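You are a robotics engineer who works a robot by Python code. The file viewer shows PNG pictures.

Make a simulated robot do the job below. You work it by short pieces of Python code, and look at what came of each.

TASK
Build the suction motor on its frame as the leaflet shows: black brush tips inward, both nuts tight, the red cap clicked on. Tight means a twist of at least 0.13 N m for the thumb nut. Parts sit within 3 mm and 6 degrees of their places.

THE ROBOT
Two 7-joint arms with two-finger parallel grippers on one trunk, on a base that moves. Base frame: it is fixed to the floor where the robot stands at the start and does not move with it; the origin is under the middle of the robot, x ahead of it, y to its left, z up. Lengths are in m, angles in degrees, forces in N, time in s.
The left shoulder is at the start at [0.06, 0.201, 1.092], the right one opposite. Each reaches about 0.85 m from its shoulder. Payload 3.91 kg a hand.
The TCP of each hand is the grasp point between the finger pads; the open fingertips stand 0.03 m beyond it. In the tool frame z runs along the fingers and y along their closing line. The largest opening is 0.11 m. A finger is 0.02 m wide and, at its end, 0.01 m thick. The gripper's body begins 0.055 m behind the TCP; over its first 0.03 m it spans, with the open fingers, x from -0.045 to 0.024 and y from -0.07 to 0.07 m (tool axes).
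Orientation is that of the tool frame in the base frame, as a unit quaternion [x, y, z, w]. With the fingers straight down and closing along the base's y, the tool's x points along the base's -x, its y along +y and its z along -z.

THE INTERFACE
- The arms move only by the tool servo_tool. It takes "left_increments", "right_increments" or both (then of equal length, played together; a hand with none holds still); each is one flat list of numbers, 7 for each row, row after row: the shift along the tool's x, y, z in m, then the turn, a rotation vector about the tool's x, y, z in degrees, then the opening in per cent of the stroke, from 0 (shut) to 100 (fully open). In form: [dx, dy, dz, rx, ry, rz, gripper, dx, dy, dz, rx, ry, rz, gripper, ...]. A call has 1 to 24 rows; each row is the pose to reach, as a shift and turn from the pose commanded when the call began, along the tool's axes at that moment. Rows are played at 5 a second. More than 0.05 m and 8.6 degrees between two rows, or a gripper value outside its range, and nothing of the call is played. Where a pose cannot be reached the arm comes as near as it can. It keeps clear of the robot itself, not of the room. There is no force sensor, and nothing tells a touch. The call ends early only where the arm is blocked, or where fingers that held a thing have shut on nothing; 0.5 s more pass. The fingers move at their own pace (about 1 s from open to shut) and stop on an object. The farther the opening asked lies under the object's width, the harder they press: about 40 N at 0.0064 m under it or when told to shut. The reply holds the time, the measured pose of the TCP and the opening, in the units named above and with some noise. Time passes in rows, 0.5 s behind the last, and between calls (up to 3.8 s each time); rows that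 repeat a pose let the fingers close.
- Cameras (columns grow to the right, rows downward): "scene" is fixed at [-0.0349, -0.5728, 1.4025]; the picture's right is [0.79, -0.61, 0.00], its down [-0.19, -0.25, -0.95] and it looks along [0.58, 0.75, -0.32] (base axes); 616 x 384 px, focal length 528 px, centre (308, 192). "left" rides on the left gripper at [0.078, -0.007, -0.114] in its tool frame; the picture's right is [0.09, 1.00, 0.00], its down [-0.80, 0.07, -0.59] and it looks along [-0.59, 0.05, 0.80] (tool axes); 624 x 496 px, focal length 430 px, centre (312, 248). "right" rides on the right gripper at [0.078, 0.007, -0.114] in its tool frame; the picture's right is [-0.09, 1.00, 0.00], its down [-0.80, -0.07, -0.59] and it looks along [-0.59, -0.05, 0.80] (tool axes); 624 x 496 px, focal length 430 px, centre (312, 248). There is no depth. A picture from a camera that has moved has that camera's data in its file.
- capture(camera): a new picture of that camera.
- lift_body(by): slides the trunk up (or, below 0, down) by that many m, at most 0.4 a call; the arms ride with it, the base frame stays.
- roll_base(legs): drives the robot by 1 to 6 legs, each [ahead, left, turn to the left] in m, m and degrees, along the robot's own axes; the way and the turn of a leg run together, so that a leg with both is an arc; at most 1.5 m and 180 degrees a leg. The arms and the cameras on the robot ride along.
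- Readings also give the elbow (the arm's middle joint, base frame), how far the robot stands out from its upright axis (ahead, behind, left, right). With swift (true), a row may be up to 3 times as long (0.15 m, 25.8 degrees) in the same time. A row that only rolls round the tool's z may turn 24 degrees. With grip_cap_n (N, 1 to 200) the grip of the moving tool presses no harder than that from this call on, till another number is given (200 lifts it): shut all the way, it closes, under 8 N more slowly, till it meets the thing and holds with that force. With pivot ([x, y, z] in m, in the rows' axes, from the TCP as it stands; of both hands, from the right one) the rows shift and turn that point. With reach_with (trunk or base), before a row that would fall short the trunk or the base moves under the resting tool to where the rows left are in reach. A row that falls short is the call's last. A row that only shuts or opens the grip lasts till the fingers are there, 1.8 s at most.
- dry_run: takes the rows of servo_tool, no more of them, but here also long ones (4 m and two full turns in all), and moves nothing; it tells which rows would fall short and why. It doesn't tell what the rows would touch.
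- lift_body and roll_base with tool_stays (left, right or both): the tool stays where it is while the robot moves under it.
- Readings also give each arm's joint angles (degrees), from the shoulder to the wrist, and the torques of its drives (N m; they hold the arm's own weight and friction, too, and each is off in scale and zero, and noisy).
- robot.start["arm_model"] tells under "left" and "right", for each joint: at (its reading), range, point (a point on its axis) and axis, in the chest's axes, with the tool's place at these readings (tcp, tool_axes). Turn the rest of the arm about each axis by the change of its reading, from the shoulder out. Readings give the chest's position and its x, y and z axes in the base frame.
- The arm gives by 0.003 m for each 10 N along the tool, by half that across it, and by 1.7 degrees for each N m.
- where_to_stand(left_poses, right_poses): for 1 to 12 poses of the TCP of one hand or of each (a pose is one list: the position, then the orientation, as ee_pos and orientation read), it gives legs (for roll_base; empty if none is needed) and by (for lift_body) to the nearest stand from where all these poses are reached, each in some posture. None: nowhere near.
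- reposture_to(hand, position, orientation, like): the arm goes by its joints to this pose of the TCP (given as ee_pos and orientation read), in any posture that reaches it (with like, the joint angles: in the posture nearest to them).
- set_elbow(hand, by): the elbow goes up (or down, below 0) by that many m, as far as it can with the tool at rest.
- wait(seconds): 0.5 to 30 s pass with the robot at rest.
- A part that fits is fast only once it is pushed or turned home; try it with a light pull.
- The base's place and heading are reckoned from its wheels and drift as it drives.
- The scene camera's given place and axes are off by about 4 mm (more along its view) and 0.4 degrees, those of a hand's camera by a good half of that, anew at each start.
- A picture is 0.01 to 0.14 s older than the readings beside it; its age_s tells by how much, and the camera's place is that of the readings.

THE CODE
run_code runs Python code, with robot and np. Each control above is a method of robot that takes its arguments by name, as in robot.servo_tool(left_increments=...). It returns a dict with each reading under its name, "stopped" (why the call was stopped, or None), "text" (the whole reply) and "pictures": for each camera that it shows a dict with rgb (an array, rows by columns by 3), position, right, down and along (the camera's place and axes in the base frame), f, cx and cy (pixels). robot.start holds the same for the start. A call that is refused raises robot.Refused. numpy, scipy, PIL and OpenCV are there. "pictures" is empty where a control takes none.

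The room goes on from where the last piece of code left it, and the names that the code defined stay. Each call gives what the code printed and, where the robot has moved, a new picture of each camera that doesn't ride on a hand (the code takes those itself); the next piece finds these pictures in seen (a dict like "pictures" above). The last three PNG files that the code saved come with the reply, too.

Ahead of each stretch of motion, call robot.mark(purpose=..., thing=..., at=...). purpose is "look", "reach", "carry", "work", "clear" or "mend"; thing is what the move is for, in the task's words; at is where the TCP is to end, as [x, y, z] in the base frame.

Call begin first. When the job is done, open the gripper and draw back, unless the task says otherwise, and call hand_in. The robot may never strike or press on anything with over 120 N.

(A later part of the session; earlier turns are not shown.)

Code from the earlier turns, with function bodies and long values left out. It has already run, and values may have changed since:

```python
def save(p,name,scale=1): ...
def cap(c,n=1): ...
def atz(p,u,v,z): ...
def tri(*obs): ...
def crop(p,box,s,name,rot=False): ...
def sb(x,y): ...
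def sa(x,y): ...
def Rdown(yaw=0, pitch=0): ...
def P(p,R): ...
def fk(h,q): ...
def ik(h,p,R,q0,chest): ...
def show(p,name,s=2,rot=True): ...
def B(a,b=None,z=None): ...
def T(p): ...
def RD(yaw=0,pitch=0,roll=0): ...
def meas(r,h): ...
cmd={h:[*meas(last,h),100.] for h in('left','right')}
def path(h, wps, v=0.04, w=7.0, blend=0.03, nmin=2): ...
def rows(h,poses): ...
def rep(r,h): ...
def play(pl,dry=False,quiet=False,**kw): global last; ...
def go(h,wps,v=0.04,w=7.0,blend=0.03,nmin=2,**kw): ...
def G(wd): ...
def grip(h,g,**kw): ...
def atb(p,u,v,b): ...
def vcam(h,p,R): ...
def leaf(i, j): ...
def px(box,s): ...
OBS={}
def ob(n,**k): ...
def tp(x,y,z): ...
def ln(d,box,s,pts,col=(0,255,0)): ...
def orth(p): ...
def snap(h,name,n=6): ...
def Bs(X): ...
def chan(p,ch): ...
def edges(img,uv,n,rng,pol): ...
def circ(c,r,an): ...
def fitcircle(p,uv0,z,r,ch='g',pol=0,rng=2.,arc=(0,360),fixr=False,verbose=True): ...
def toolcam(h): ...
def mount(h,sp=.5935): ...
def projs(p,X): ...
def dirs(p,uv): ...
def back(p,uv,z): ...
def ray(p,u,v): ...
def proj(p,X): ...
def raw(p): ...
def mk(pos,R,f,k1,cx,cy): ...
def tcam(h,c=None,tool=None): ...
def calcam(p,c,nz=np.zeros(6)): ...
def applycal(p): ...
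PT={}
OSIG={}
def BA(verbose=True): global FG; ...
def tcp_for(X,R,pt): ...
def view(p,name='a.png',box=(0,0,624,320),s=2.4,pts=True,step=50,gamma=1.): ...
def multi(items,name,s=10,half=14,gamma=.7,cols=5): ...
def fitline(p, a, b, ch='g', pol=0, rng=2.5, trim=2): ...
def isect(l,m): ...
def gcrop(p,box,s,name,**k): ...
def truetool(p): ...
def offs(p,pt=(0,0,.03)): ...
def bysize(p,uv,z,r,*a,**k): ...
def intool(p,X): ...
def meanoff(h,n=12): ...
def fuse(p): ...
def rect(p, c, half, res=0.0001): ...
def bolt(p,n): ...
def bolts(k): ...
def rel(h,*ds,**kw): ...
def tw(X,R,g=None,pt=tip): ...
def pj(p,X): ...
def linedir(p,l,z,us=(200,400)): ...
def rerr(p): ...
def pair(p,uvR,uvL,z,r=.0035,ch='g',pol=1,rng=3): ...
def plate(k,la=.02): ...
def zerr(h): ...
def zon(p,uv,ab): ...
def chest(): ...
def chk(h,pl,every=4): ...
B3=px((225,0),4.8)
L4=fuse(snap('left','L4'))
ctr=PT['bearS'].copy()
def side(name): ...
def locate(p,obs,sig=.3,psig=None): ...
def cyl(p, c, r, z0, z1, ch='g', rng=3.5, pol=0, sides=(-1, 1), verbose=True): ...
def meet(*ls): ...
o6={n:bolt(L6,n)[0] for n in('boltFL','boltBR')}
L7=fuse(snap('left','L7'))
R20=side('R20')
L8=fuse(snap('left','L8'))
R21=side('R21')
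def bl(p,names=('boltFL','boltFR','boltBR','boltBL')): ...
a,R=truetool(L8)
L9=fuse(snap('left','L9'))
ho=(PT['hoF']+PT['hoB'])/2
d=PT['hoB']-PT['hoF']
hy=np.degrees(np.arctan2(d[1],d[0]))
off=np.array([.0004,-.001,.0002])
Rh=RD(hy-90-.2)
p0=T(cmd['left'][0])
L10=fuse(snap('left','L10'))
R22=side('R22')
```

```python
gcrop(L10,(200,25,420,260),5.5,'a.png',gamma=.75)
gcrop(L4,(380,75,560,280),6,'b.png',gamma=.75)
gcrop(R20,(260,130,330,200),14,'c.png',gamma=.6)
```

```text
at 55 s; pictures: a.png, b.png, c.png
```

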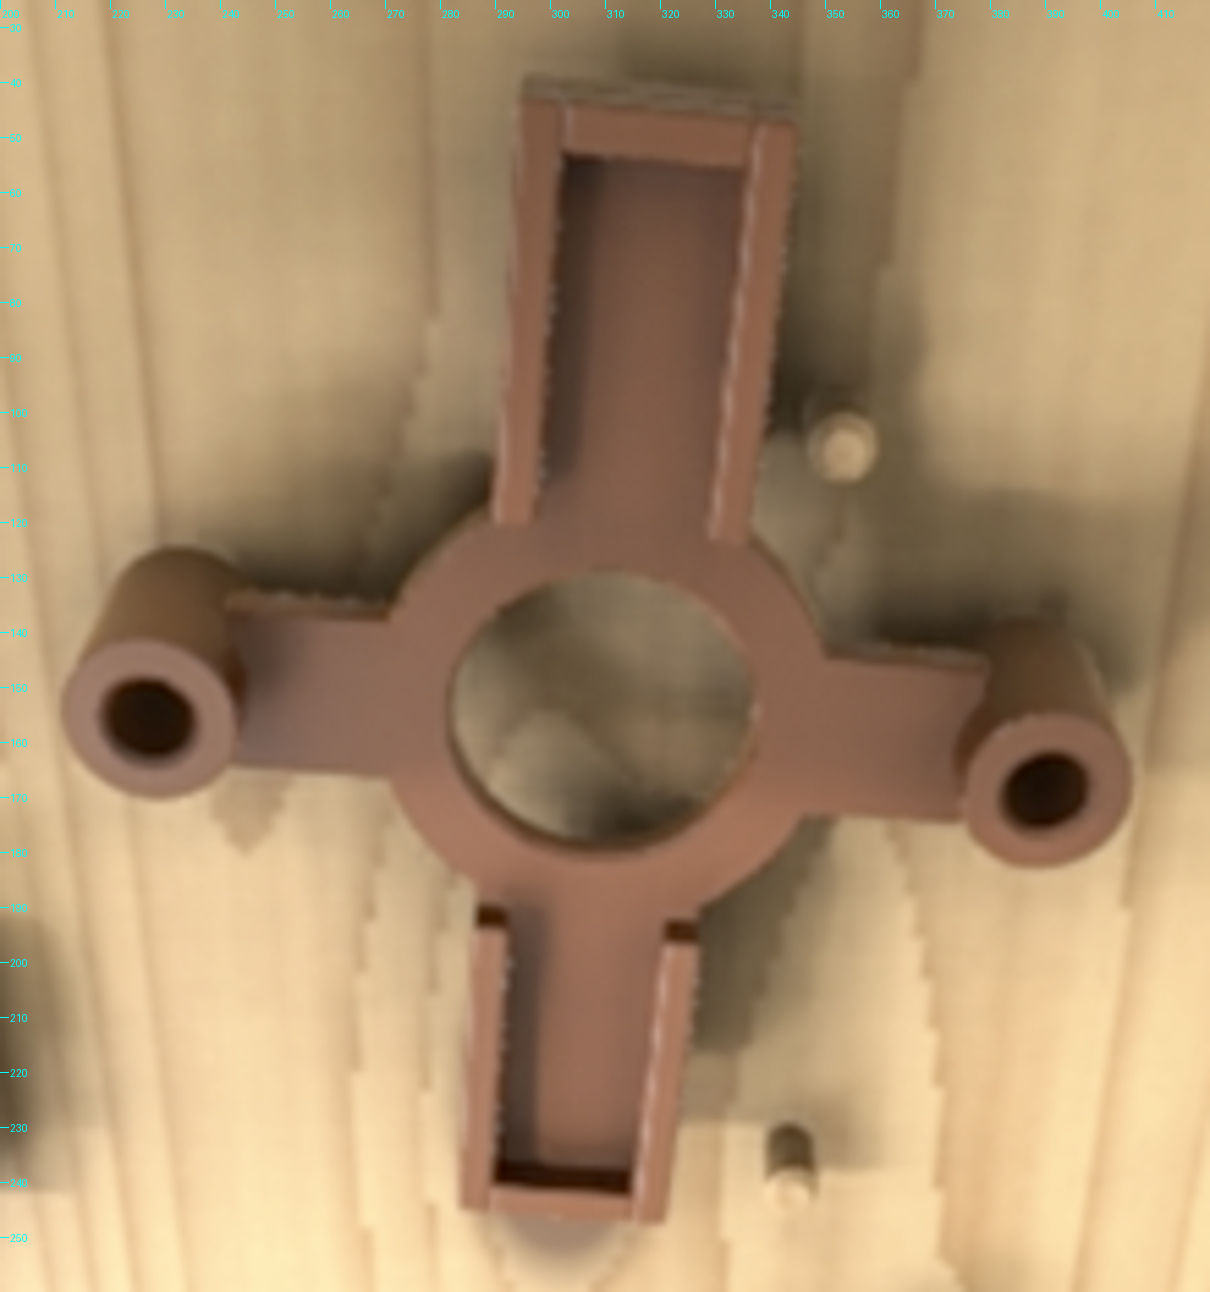

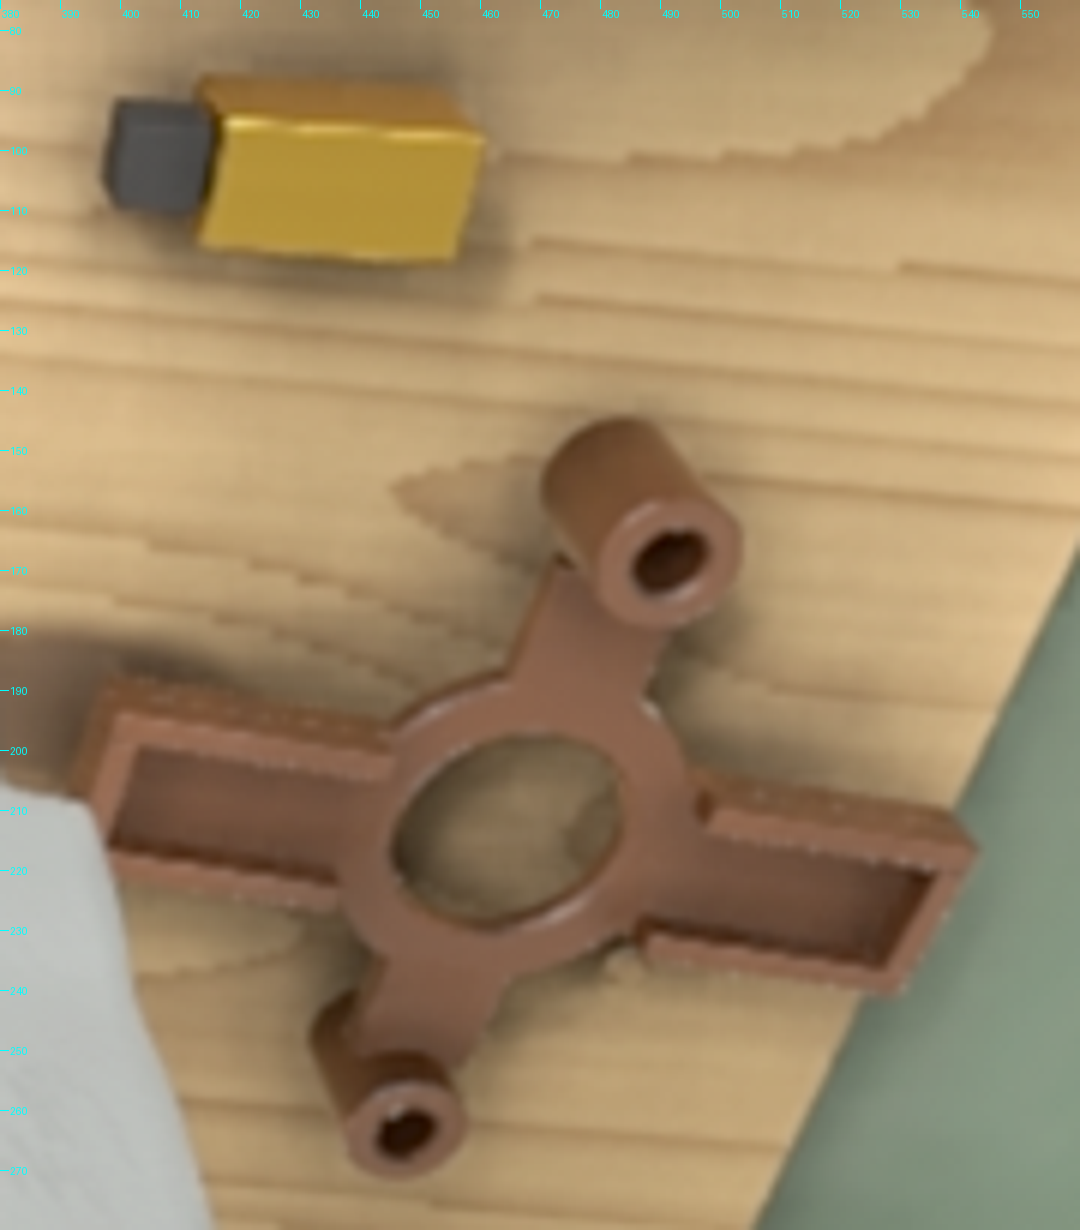

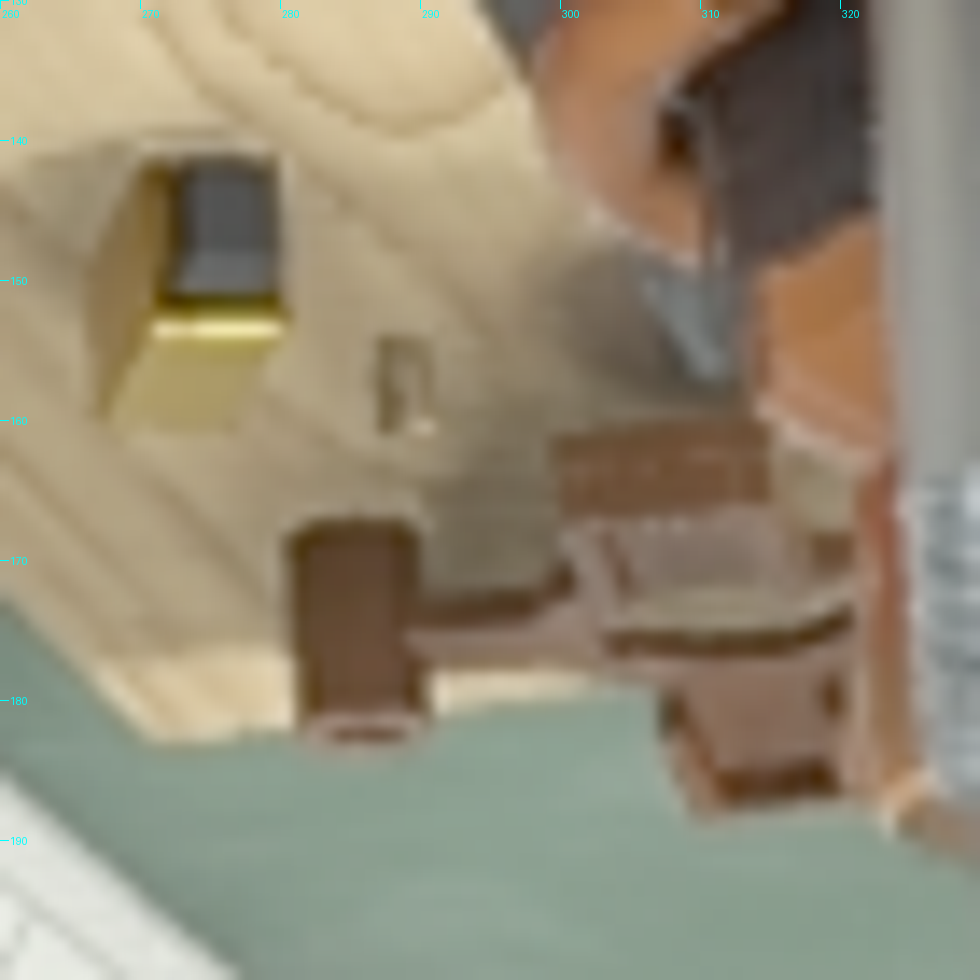

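```python
A10=px((200,25),5.5);B4=px((380,75),6)
for n,a,b in(('hoF',(149,718),(671,561)),('hoB',(1045,789),(406,1131))):
    ob(n,L10=fitcircle(L10,A10(*a),.9088,.0035,'r',1)[0],L4=fitcircle(L4,B4(*b),.9088,.0035,'r',1)[0])
ob('pkLF',L10=A10(520,101),L4=B4(982,850),L3=B3(1365,829));ob('pkLB',L10=A10(799,123),L4=B4(895,998),L3=B3(1312,939))
ob('pkLFi',L10=A10(563,152),L4=B4(933,870),L3=B3(1334,845));ob('pkLBi',L10=A10(748,167),L4=B4(882,969),L3=B3(1303,921))
ob('pkRF',L10=A10(459,1208),L4=B4(114,711),L3=B3(774,728));ob('pkRFi',L10=A10(493,1186),L4=B4(137,745),L3=B3(793,755));ob('pkRBi',L10=A10(631,1196),L4=B4(106,850))
ob('wlLF',L10=A10(530,524),L4=B4(705,836));ob('wlLB',L10=A10(709,539),L4=B4(648,934))
ob('brL',L10=fitcircle(L10,(25.5,112),.9094,.0037,'g',1)[0],L4=fitcircle(L4,(587.3,18.3),.9094,.0037,'g',1)[0])
ob('peg',L10=A10(792,1194));ob('brBL',L10=(63.0,92.5),L4=(586,60.3));ob('brBR',L4=(413,41.7))
ob('boltBL',L4=bolt(L4,'boltBL')[0]);ob('studL',L4=(44.6,169.3));ob('rotTop',L4=(310.2,254))
for n,uv in dict(b1TF=(222,116),b1TB=(198,247),b1RB=(455,263),b1RF=(487,131)).items(): ob(n,L4=B4(*uv))
for n,uv in o6.items():ob(n,L6=uv)
for n in OBS:
    if n[:2] in('pk','wl'):OSIG[n]=.5
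BA([n for n in OBS if n[:2] in('pk','wl','ho','br','b1','b2','st','be','ro')])
print(offs(L10),rerr(L10))
fitcircle(L10,A10(603,712),.902,.0125,'red',1)
```

```text
circle [0.0105 0.2277 0.9088] d 7.67 mad 0.046 uv [226.91 156.57]
circle [0.0114 0.2293 0.9088] d 6.73 mad 0.099 uv [491.36 168.81]
circle [0.0821 0.2224 0.9088] d 6.82 mad 0.047 uv [390.25 168.9 ]
circle [0.0832 0.2237 0.9088] d 6.48 mad 0.076 uv [447.8  263.69]
circle [-0.0696  0.2469  0.9094] d 7.23 mad 0.030 uv [ 25.39 112.23]
circle [-0.0692  0.2481  0.9094] d 6.97 mad 0.052 uv [587.63  18.56]
left [ 2.122  1.105 -5.16   0.135 -0.034 -0.045 -0.029 -0.001] +- [0.36 0.15 0.67 0.05 0.08 0.06 0.28 0.  ]
right [-3.12   1.02   2.107 -0.086  0.054 -0.038 -0.159 -0.001] +- [0.32 0.14 0.63 0.04 0.06 0.05 0.22 0.  ]
scene [-0.813  5.103  0.551  0.187  0.167 -0.15   0.017 -0.02 ] +- [4.71 5.75 4.55 0.13 0.18 0.14 0.66 0.03]
fg [ 0.98  0.17  0.3  -0.32 -0.1  -0.82 -0.22] {'prior': 0.61, 'L1': 0.43, 'L10': 0.31, 'L3': 0.58, 'L4': 0.39, 'L6': 0.59, 'R1': 0.63, 'R10': 0.35, 'R11': 0.36, 'R13': 0.55, 'R17': 0.86, 'R2': 0.33, 'R3': 0.25, 'R4': 0.18, 'R5': 0.18, 'R6': 0.67, 'R7': 0.43, 'R9': 0.19, 'S0': 0.57, 'f0': 0.35, 'f1': 0.72, 'f2': 0.36, 'f3': 0.38, 'f4': 0.82, 'sright': 0.15, 'sleft': 0.23, 'cons': 0.23}
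  outliers R1 [('seat', [-0.2, 1.1])]
studR [-0.0157 -0.0438  1.0022] [0.3 0.3 0.6]
studL [-0.0155  0.0282  1.0022] [0.3 0.3 0.6]
bearA [-0.0551 -0.1517  0.9001] [0.3 0.3 0.6]
stR [ 0.0786 -0.2089  0.9289] [0.4 0.3 0.7]
stL [ 0.0789 -0.137   0.9289] [0.4 0.3 0.7]
stFR [ 0.0505 -0.2165  0.929 ] [0.4 0.4 0.8]
stFRb [ 0.0504 -0.2163  0.9004] [0.8 0.7 1.2]
stFL [ 0.051  -0.1291  0.9286] [0.4 0.3 0.7]
stFLb [ 0.0511 -0.1289  0.8995] [0.5 0.3 1. ]
stBR [ 0.1062 -0.2169  0.9285] [0.9 0.6 1.2]
bearB [-0.0699  0.1337  0.9001] [0.4 0.4 0.6]
brR [-0.0701  0.1759  0.9098] [0.4 0.4 0.6]
brL [-0.0697  0.2478  0.9098] [0.4 0.4 0.6]
brFR [-0.0879  0.169   0.9106] [0.9 0.9 1.6]
brBR [-0.0521  0.168   0.9097] [0.4 0.4 0.7]
bearA2 [-0.0835 -0.1423  0.9001] [0.3 0.3 0.6]
bearS [-0.0154 -0.0079  0.9084] [0.3 0.3 1.2]
rotSh [-0.0103  0.1217  0.9799] [0.4 0.5 0.9]
rotCom [-0.0106  0.1219  0.9685] [0.4 0.5 1. ]
brBL [-0.0518  0.2558  0.9097] [0.4 0.4 0.7]
rotTop [-0.0104  0.1221  1.0324] [0.4 0.3 0.7]
hoF [0.0103 0.2288 0.9096] [0.4 0.4 0.7]
hoB [0.0819 0.2233 0.9095] [0.4 0.5 0.7]
b1TF [-0.0259  0.1772  0.904 ] [0.4 0.4 0.7]
b1TB [-0.0139  0.1777  0.904 ] [0.4 0.4 0.7]
b1RB [-0.0146  0.2018  0.904 ] [0.4 0.5 0.7]
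b1RF [-0.0267  0.2013  0.904 ] [0.4 0.5 0.7]
b2TF [0.0633 0.1333 0.9039] [0.5 0.5 0.7]
b2TB [0.0729 0.128  0.904 ] [0.5 0.5 0.7]
b2RB [0.0846 0.1487 0.904 ] [0.5 0.5 0.7]
b2RF [0.0748 0.154  0.904 ] [0.6 0.5 0.7]
pkLF [0.0404 0.2738 0.9075] [0.4 0.5 0.8]
pkLB [0.0597 0.2724 0.9074] [0.4 0.5 0.8]
pkLFi [0.0434 0.2703 0.9068] [0.4 0.5 0.8]
pkLBi [0.0563 0.2696 0.9075] [0.4 0.5 0.8]
pkRF [0.0329 0.1795 0.9065] [0.4 0.4 0.8]
pkRFi [0.0362 0.1827 0.9075] [0.4 0.4 0.8]
pkRBi [0.0488 0.182  0.9079] [0.4 0.4 0.8]
wlLF [0.0408 0.2443 0.9079] [0.4 0.5 0.8]
wlLB [0.0543 0.2429 0.9069] [0.4 0.5 0.8]
[ 0.0003 -0.0002  0.0004] [ 0.1128  0.1401 -0.1304]
circle [0.046  0.2258 0.902 ] d 24.92 mad 0.202 uv [309.29 156.1 ]
at 55 s; pictures: none, as the robot has not moved
```

```python
ho=(PT['hoF']+PT['hoB'])/2;off=offs(L10);Rh=RD(-4.4-90+.1)
go('left',[tw(ho-off+[0,0,-.0092],Rh,G(.1))],v=.012)
L11=fuse(snap('left','L11'));view(L11)
X=pair(L11,pj(L11,'hoF'),pj(L11,'hoB'),.9096,ch='r')
if np.abs(intool(L11,X.mean(0))[:2]).max()<.002:
    grip('left',0,grip_cap_n=25)
    L12=fuse(snap('left','L12'));view(L12)
    X=pair(L12,pj(L11,'hoF'),pj(L11,'hoB'),.9096,ch='r')
```

```text
left t 56.2 at [0.0453 0.2263 0.9306] err mm [-0.5  0.1  0.6] rot [0.11 0.23 0.17] w 0.1019 stop None
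   q [13.9, 38.1, 17.6, 98.1, -40.1, 52.9, -67.1] tau [-4.81, -13.18, 3.45, -3.97, 0.15, 0.03, 0.02] chest 1.0919
L11 cam in meas tool [ 0.0785 -0.0053 -0.1131] [ 0.04 -0.09  0.09] in cmd tool [ 0.0783 -0.0055 -0.1139] [ 0.28  0.   -0.08]
circle [0.0115 0.2285 0.9096] d 7.90 mad 0.040 uv [215.28 190.43]
circle [0.0834 0.2233 0.9096] d 6.93 mad 0.039 uv [408.05 205.98]
pair centre [0.0474 0.226  0.9098] yaw -94.15 in tool [ 0.0004 -0.0347  0.0205] [0.0004 0.0373 0.0202]
left t 57.6 at [0.0451 0.2262 0.9311] err mm [-0.7 -0.1  1.1] rot [-0.12  0.34  0.17] w 0.0852 stop None
   q [14.1, 38.0, 17.7, 98.2, -39.9, 52.9, -67.3] tau [-5.18, -12.72, 3.24, -3.67, 0.15, -0.03, 0.06] chest 1.0919
L12 cam in meas tool [ 0.0777 -0.0053 -0.1128] [-0.04 -0.06  0.15] in cmd tool [ 0.0778 -0.0056 -0.1137] [ 0.29 -0.2  -0.02]
circle [0.0099 0.2281 0.9096] d 7.95 mad 0.032 uv [211.64 190.47]
circle [0.0817 0.2225 0.9096] d 7.57 mad 0.040 uv [403.67 206.85]
pair centre [0.0458 0.2253 0.9096] yaw -94.47 in tool [ 0.     -0.0362  0.021 ] [-0.0003  0.0358  0.0206]
at 58 s; pictures: scene, a.png
```

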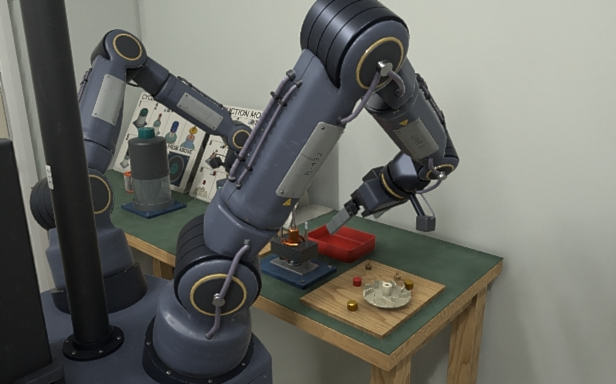

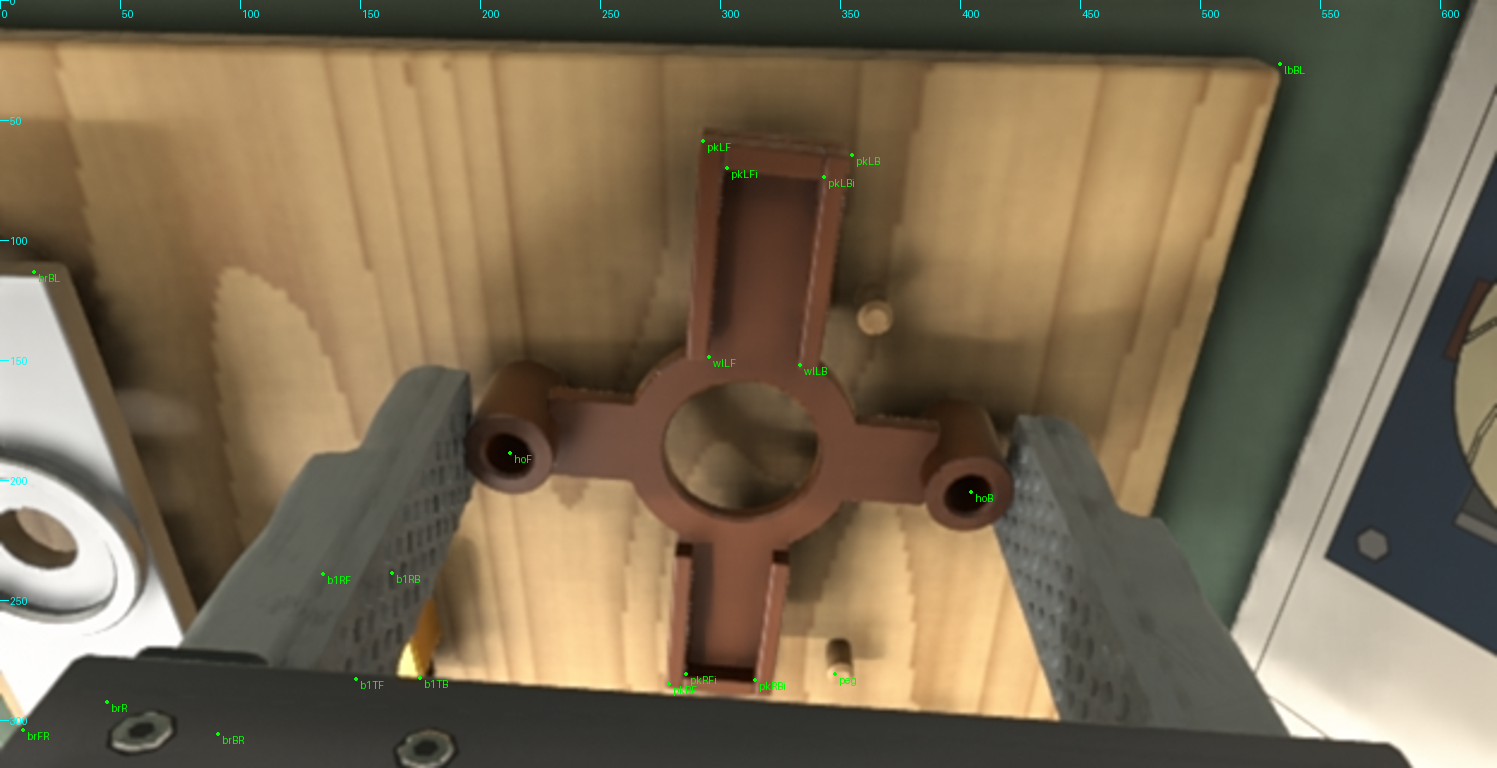

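```python
hp=np.array([-.0001,-.0002,.0208]);ctr=(PT['studL']+PT['studR'])/2;offL=np.array([.0009,-.0011,.0005]);Rp=RD(-.14,.2)
robot.mark(purpose='carry',thing='brush holder',at=B(ctr[0],ctr[1],.99).tolist())
p0=T(cmd['left'][0]);c0=np.r_[ctr[:2],0]-offL
go('left',[(p0+[0,0,.035],None,None),tw([.01,.13,1.085],RD(-35),pt=hp),tw(c0+[0,0,1.085],Rp,pt=hp),tw(c0+[0,0,1.028],Rp,pt=hp)],v=[.018,.035,.028,.012],blend=.02)
L13=fuse(snap('left','L13'));view(L13)
R23=side('R23')
locate(L13,bl(L13,('boltFL','boltBR')))
X=pair(L13,(211.6,190.5),(403.7,206.9),1.028,ch='r')
gcrop(R23,(250,130,430,280),6,'b.png',gamma=.7,marks=[pj(R23,[PT[n][0],PT[n][1],z]) for z in np.arange(1.0,1.03,.002) for n in('studL','studR')])
```

```text
left t 62.4 at [-0.0175 -0.008   1.0489] err mm [-0.8 -1.5  0.6] rot [-0.01  0.09  0.18] w 0.0852 stop None
   q [-28.1, 35.4, 9.5, 93.6, -23.8, 65.5, 49.1] tau [-4.83, -10.47, 2.37, -5.06, 0.1, -0.12, 0.12] chest 1.0919
L13 cam in meas tool [ 0.0766 -0.0064 -0.1142] [ 0.11 -0.2   0.04] in cmd tool [ 0.0771 -0.0081 -0.1149] [ 0.12 -0.12 -0.14]
locate {'boltFL': [0.0, 0.0]} nz [ 0.08  0.51  0.14  0.01 -0.   -0.  ] offs [ 0.0005 -0.0009  0.0007] [-0.06 -0.01  0.2 ]
circle [-0.0166 -0.0434  1.028 ] d 6.95 mad 0.039 uv [211.96 189.4 ]
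circle [-0.0162  0.0285  1.028 ] d 7.00 mad 0.036 uv [403.91 205.71]
pair centre [-0.0163 -0.0074  1.0279] yaw -0.35 in tool [ 0.0004 -0.0361  0.0211] [-0.0001  0.0359  0.0211]
at 62 s; pictures: scene, a.png, b.png
```

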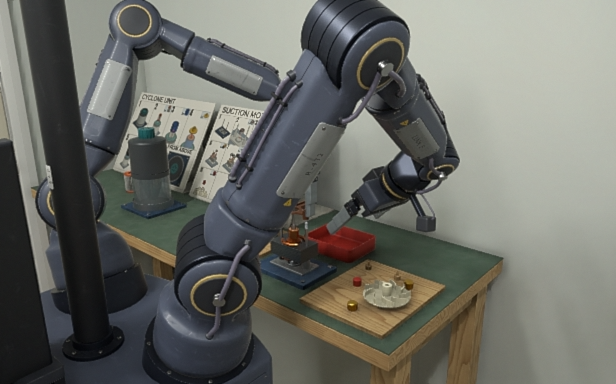

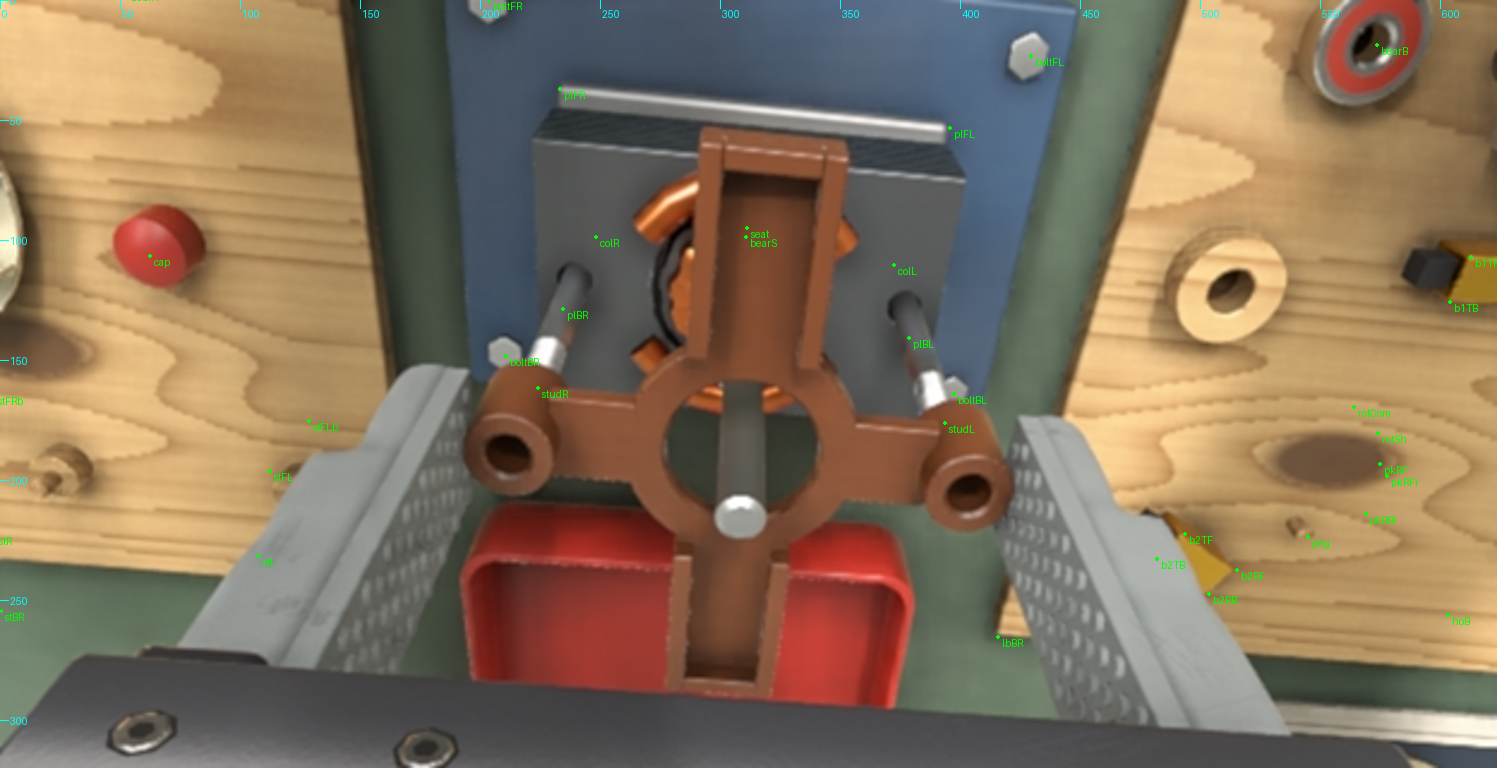

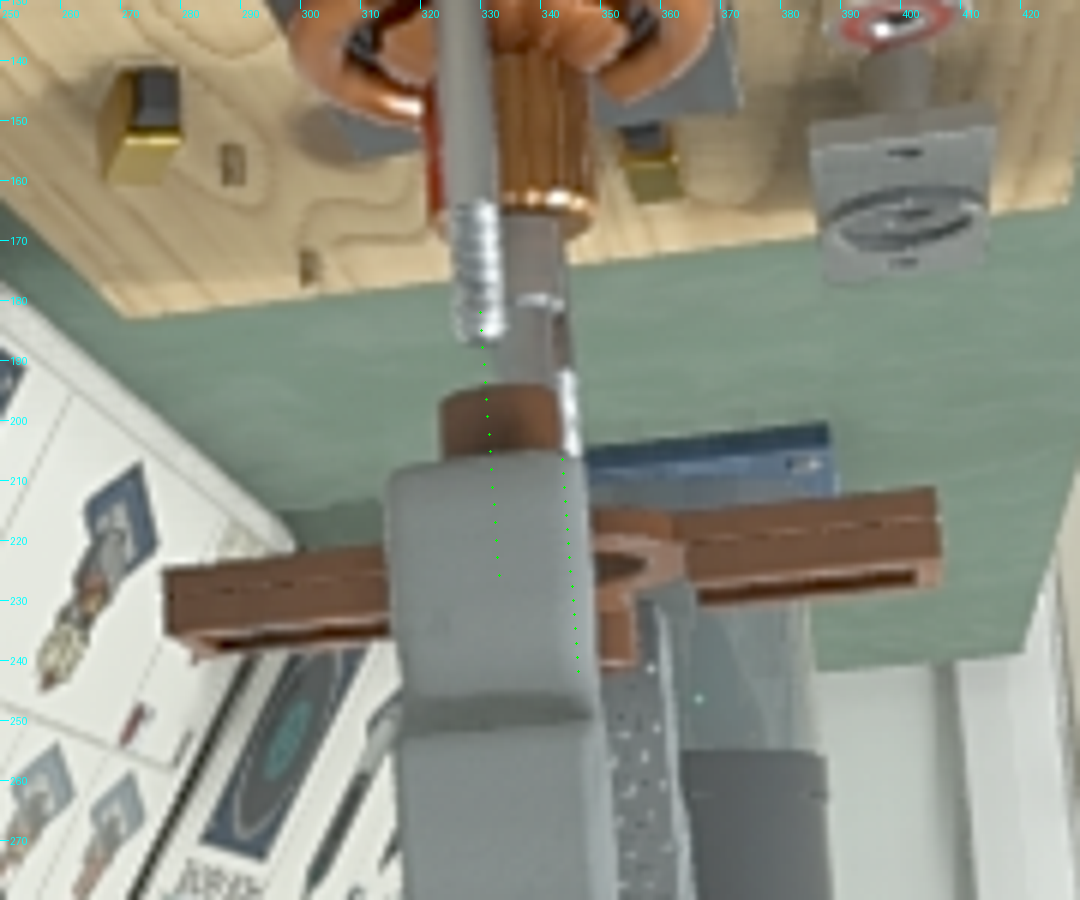

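```python
cyl(R23,PT['studR'],.003,.955,.965,rng=2)
cyl(R23,PT['studR'],.003,.972,.984,'yel',rng=2)
cyl(R23,PT['studR']+[-.0012,0,0],.0067,1.0095,1.014,'red',rng=2)
print(bolt(L13,'boltBR'))
o=bl(L13,('boltFL',));o['boltBR']=(210.2,147.0);o['bearB']=fitcircle(L13,pj(L13,'bearB'),.9001,.01025,'red',-1,arc=(-130,130))[0]
locate(L13,o)
X=pair(L13,(211.6,190.5),(403.7,206.9),1.028,ch='r')
fitcircle(L13,(308.5,216.5),1.0405,.0033,'g',0,rng=1.5)
multi([(L13,uv,n) for n,uv in o.items()],'a.png',half=14,s=9)
gcrop(R23,(300,100,370,220),8,'b.png',gamma=.7,marks=R23['marks'])
```

```text
cyl z 0.960 shift mm [ 0.1  -0.01] d 5.93
cyl z 0.978 shift mm [-0.07  0.01] d 6.27
cyl z 1.012 shift mm [-0.1   0.01] d 13.47
None
circle [-0.0697  0.1337  0.9001] d 20.74 mad 0.048 uv [572.71  18.64]
locate {'boltFL': [0.1, -0.1], 'boltBR': [0.0, 0.4], 'bearB': [-0.1, -0.1]} nz [ 0.13  0.54  0.54 -0.01 -0.02  0.09] offs [ 0.0005 -0.0008  0.0011] [-0.08 -0.02  0.29]
circle [-0.0162 -0.0435  1.028 ] d 6.97 mad 0.039 uv [211.96 189.4 ]
circle [-0.0159  0.0287  1.028 ] d 7.02 mad 0.036 uv [403.91 205.71]
pair centre [-0.0162 -0.0074  1.0283] yaw -0.23 in tool [ 0.0004 -0.0361  0.0212] [-0.0001  0.0359  0.021 ]
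circle [-0.0159 -0.0074  1.0405] d 7.50 mad 0.037 uv [308.74 215.84]
at 62 s; pictures: a.png, b.png
```

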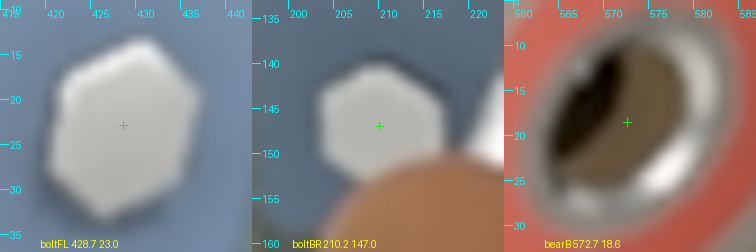

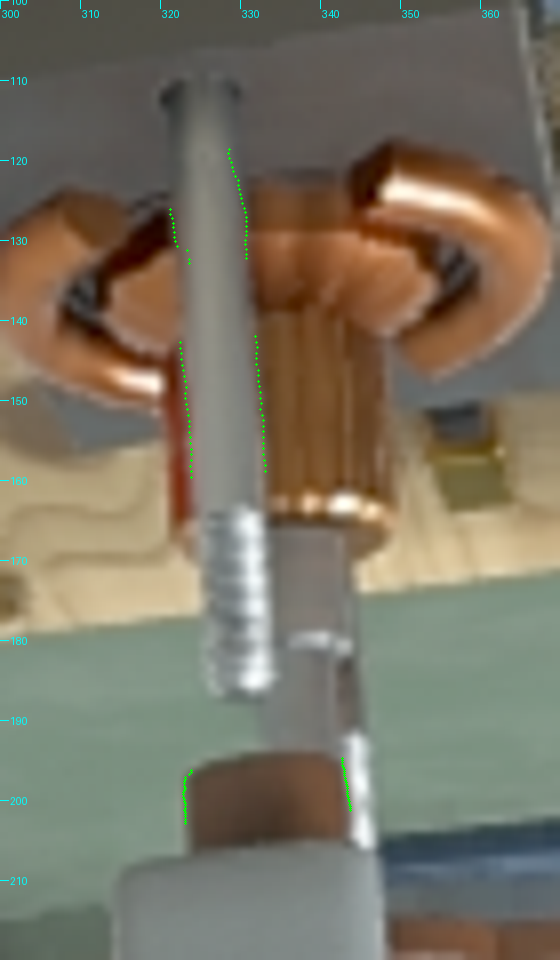

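```python
rel('left',[.001,-.0003,-.003],[.001,-.0003,-.018],v=[.002,.004])
L14=fuse(snap('left','L14'));view(L14)
R24=side('R24')
o=bl(L14,('boltFL',));o['bearB']=fitcircle(L14,pj(L14,'bearB'),.9001,.01025,'red',-1,rng=3)[0];locate(L14,o)
X=pair(L14,(211.6,190.5),(403.7,206.9),1.01,ch='r')
gcrop(R24,(250,100,430,250),6,'b.png',gamma=.7,marks=[pj(R23,[PT[n][0],PT[n][1],z]) for z in np.arange(.98,1.01,.002) for n in('studR',)])
```

```text
left t 63.9 at [-0.0159 -0.0074  1.0303] err mm [-0.2 -0.6  0. ] rot [-0.01  0.09  0.06] w 0.0852 stop None
   q [-26.5, 37.1, 10.6, 94.8, -25.6, 62.9, 50.2] tau [-4.64, -11.61, 2.53, -4.69, 0.16, -0.13, 0.11] chest 1.0922
L14 cam in meas tool [ 0.076  -0.0067 -0.1147] [ 0.13 -0.23 -0.01] in cmd tool [ 0.076  -0.0073 -0.1148] [ 0.14 -0.15 -0.07]
circle [-0.0701  0.1334  0.9001] d 20.67 mad 0.038 uv [591.55  20.4 ]
locate {'boltFL': [-0.0, 0.2], 'bearB': [0.0, -0.1]} nz [ 0.27  0.23  0.29  0.   -0.    0.02] offs [ 0.0011 -0.0008  0.0007] [-0.08 -0.03  0.14]
circle [-0.015  -0.0436  1.01  ] d 7.00 mad 0.038 uv [211.96 189.35]
circle [-0.0145  0.0283  1.01  ] d 7.04 mad 0.038 uv [403.85 205.71]
pair centre [-0.0147 -0.0076  1.0098] yaw -0.41 in tool [ 0.0004 -0.0361  0.0212] [-0.0001  0.0359  0.0211]
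at 64 s; pictures: scene, a.png, b.png
```

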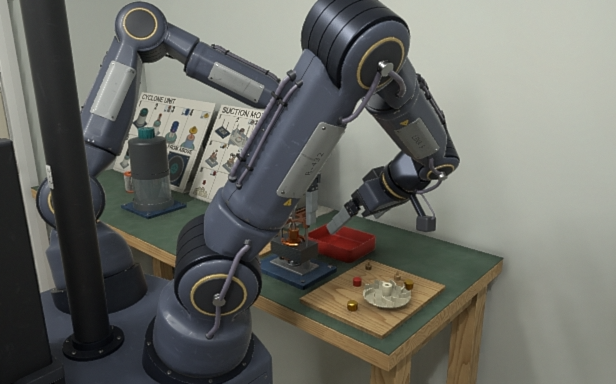

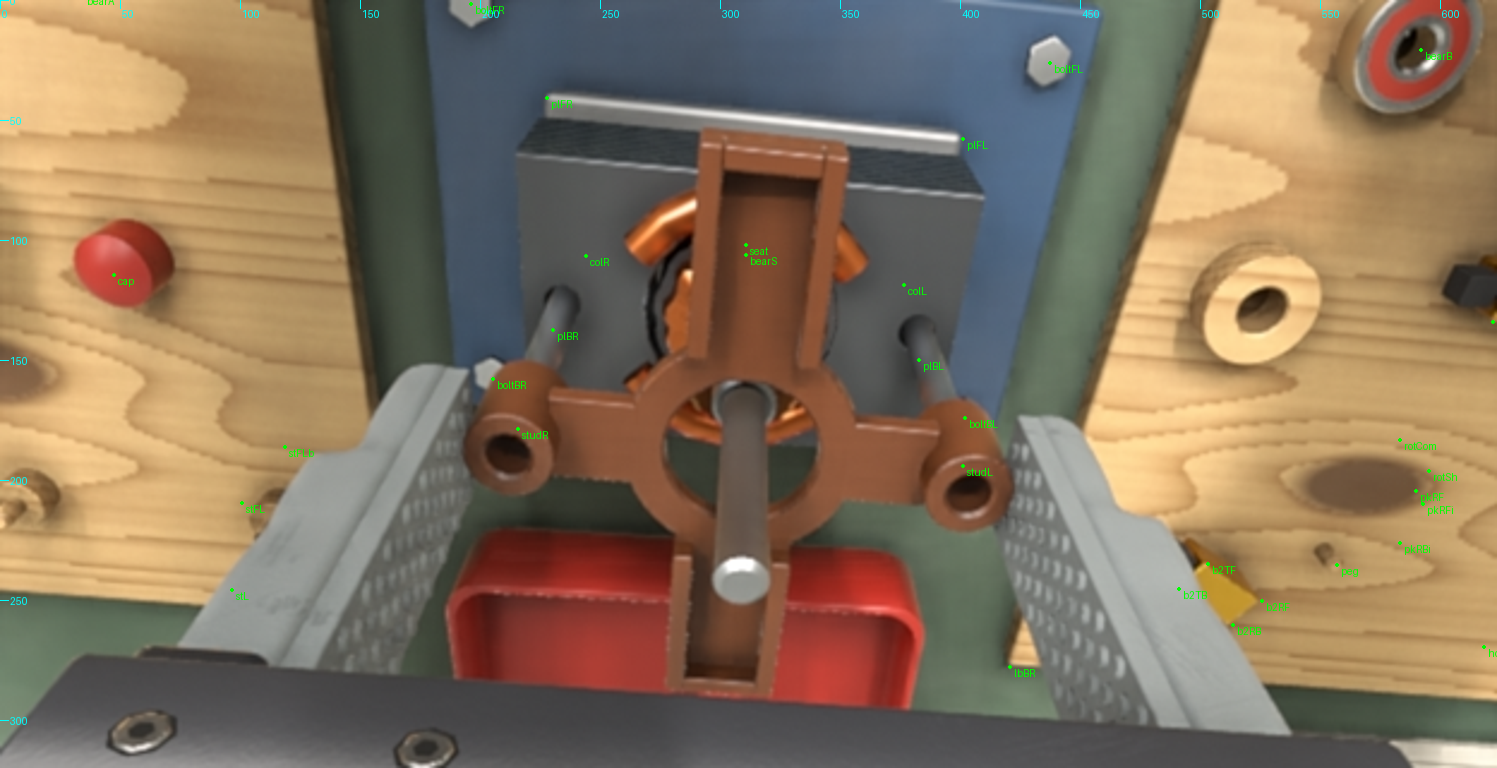

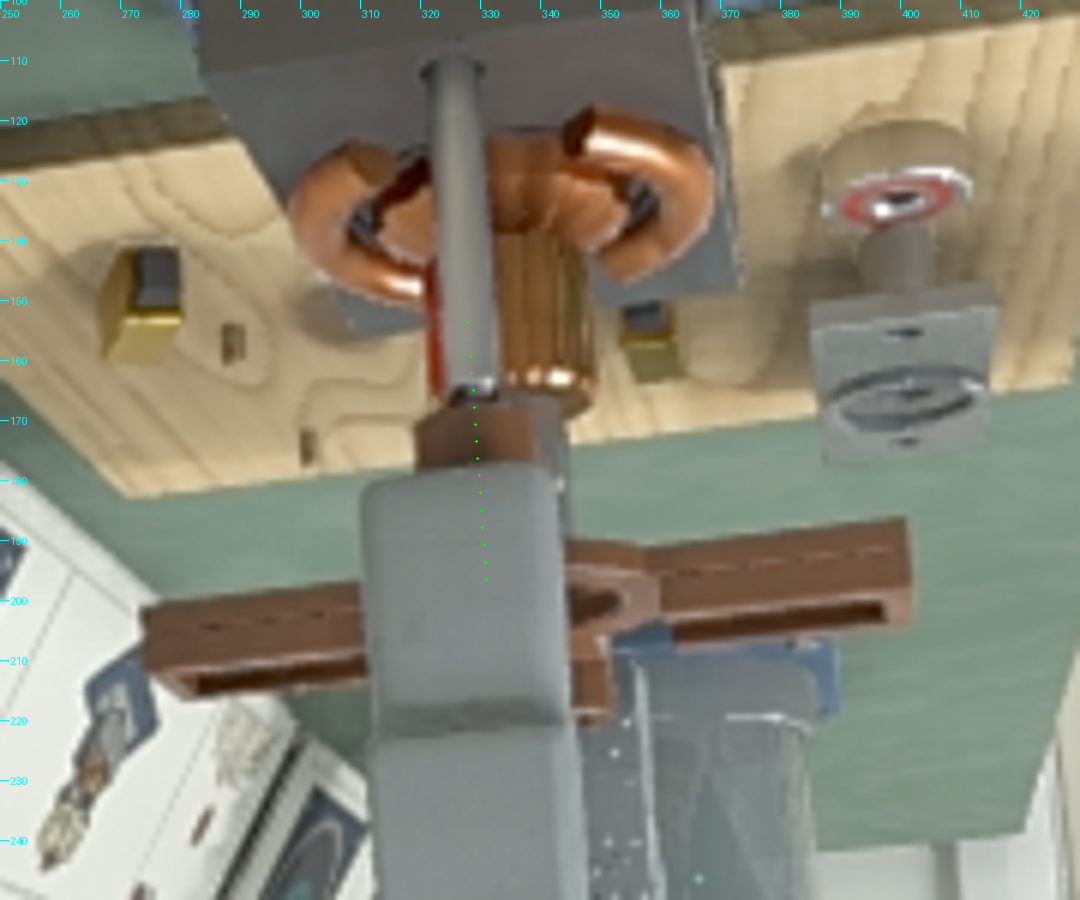

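```python
rel('left',[-.0002,0,-.034],[-.0002,0,-.0398],v=[.007,.003])
L15=fuse(snap('left','L15'));view(L15)
R25=side('R25')
locate(L15,bl(L15,('boltFL','boltFR')))
a,R=truetool(L15);print(T(a+R.apply([0,0,.021])))
gcrop(R25,(250,80,430,270),6,'b.png',gamma=.7)
```

```text
left t 65.7 at [-0.0167 -0.0068  0.9915] err mm [-0.8 -0.   1. ] rot [0.   0.2  0.06] w 0.0852 stop None
   q [-26.0, 40.6, 9.1, 97.5, -27.3, 56.9, 51.4] tau [-4.3, -11.49, 2.51, -4.74, 0.11, 0.04, 0.03] chest 1.0922
L15 cam in meas tool [ 0.0751 -0.008  -0.1131] [-0.06 -0.34  0.04] in cmd tool [ 0.0755 -0.0081 -0.1144] [-0.06 -0.14 -0.02]
locate {'boltFL': [0.1, -0.2], 'boltFR': [-0.0, 0.2]} nz [-0.33  0.08  0.38 -0.01  0.    0.08] offs [ 0.0004 -0.0007  0.001 ] [0.05 0.02 0.16]
[-0.0154 -0.0075  0.9705]
at 66 s; pictures: scene, a.png, b.png
```

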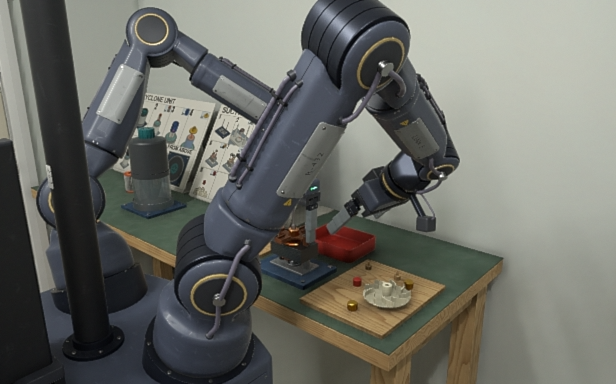

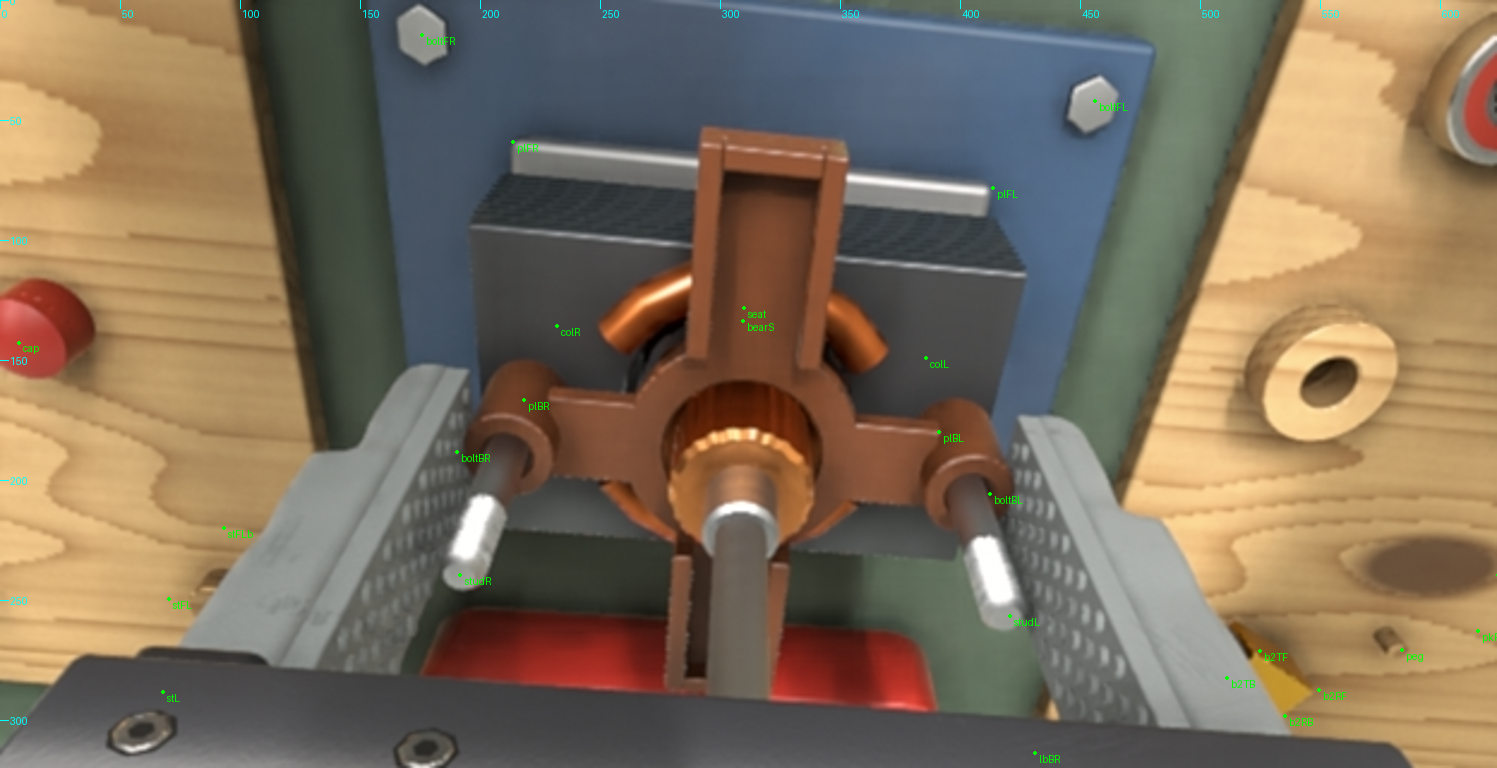

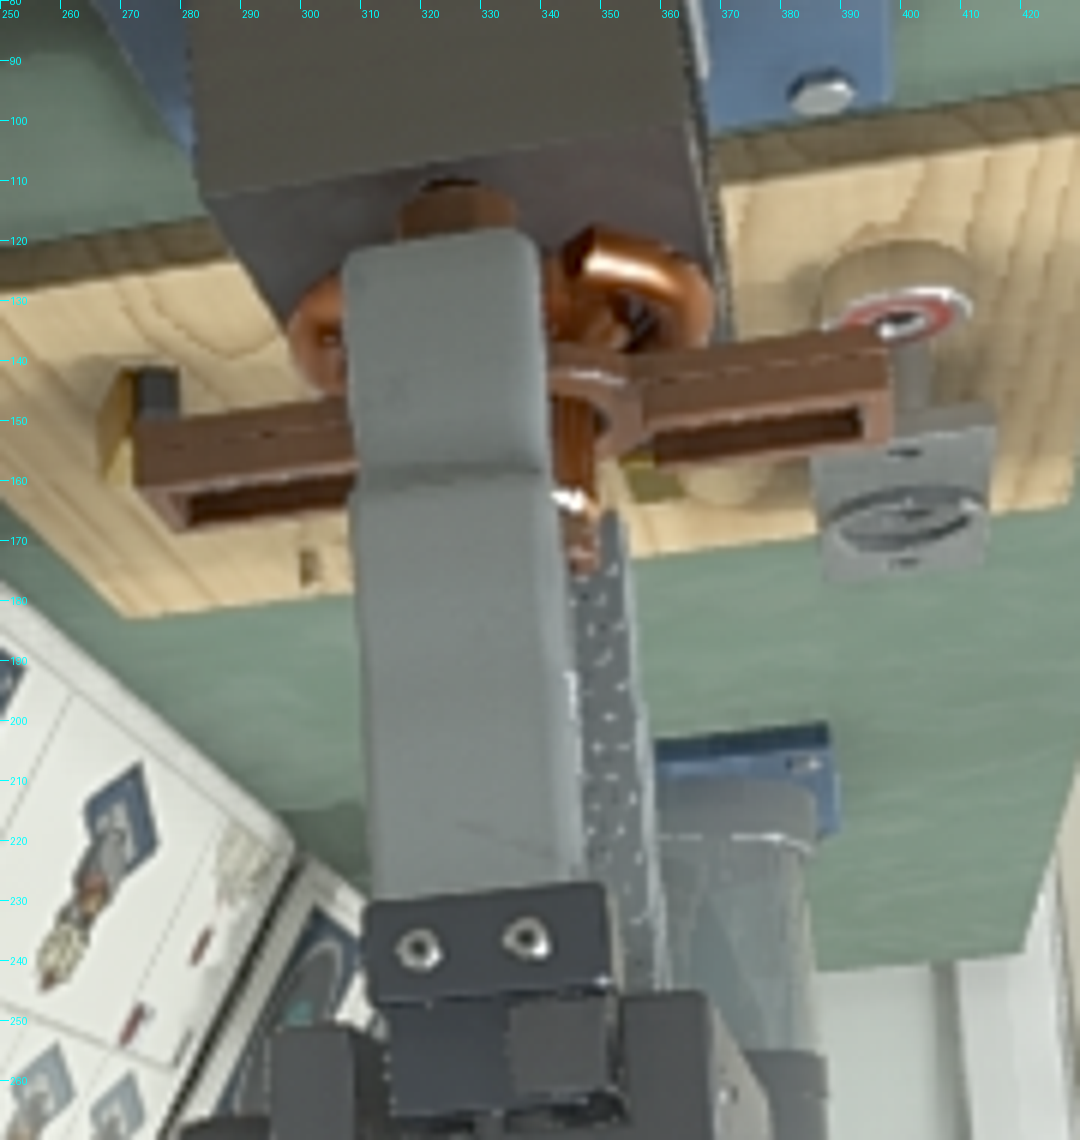

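```python
pl=path('left',[(T(cmd['left'][0])+[0,0,-.0012],None,None)],nmin=1)[-1:]
play({'left':pl+[(pl[0][0],pl[0][1],G(.098))]})
L16=fuse(snap('left','L16'));view(L16,'b.png',pts=False)
def brush(n):
    P_={k:PT[n+k] for k in('TF','TB','RB','RF')};c=np.mean(list(P_.values()),0);d=P_['TF']+P_['TB']-P_['RB']-P_['RF'];return c,np.degrees(np.arctan2(d[1],d[0]))
bc,by=brush('b1');print(bc,by)
off=np.array([-.0003,-.0003,.0004]);Rb=RD(by)
p0=T(cmd['left'][0])
robot.mark(purpose='reach',thing='first brush',at=B(bc+[0,0,.021]).tolist())
go('left',[(p0+[0,0,.11],None,None),([-.018,.10,1.09],RD(-42),G(.05)),tw(bc-off+[0,0,.06],Rb,G(.028)),tw(bc-off+[0,0,.018],Rb,G(.028))],v=[.025,.035,.035,.025],blend=.02)
L17=fuse(snap('left','L17'));view(L17)
R26=side('R26');gcrop(R26,(250,80,430,270),6,'c.png',gamma=.7)
```

```text
left t 66.6 at [-0.0161 -0.0084  0.9889] err mm [-0.2 -1.5 -0.4] rot [0.   0.2  0.18] w 0.0981 stop None
   q [-26.0, 40.8, 9.0, 97.4, -27.3, 56.7, 51.4] tau [-4.9, -11.71, 2.49, -4.32, 0.1, -0.02, 0.13] chest 1.0922
L16 cam in meas tool [ 0.077  -0.006  -0.1146] [ 0.1  -0.23  0.15] in cmd tool [ 0.0768 -0.0078 -0.1145] [ 0.09 -0.03 -0.03]
[-0.0203  0.1895  0.904 ] -88.30534532038467
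left t 71.1 at [-0.0203  0.1883  0.9518] err mm [-0.4 -1.5  0.2] rot [0.03 0.32 0.28] w 0.0277 stop None
   q [7.5, 29.3, 16.0, 111.9, -37.7, 49.3, -53.8] tau [-4.61, -10.29, 2.62, -3.59, 0.05, -0.09, 0.13] chest 1.0922
L17 cam in meas tool [ 0.0765 -0.0057 -0.1142] [ 0.06 -0.11  0.12] in cmd tool [ 0.0749 -0.0058 -0.1145] [ 0.38 -0.07 -0.16]
at 71 s; pictures: scene, b.png, a.png, c.png
```

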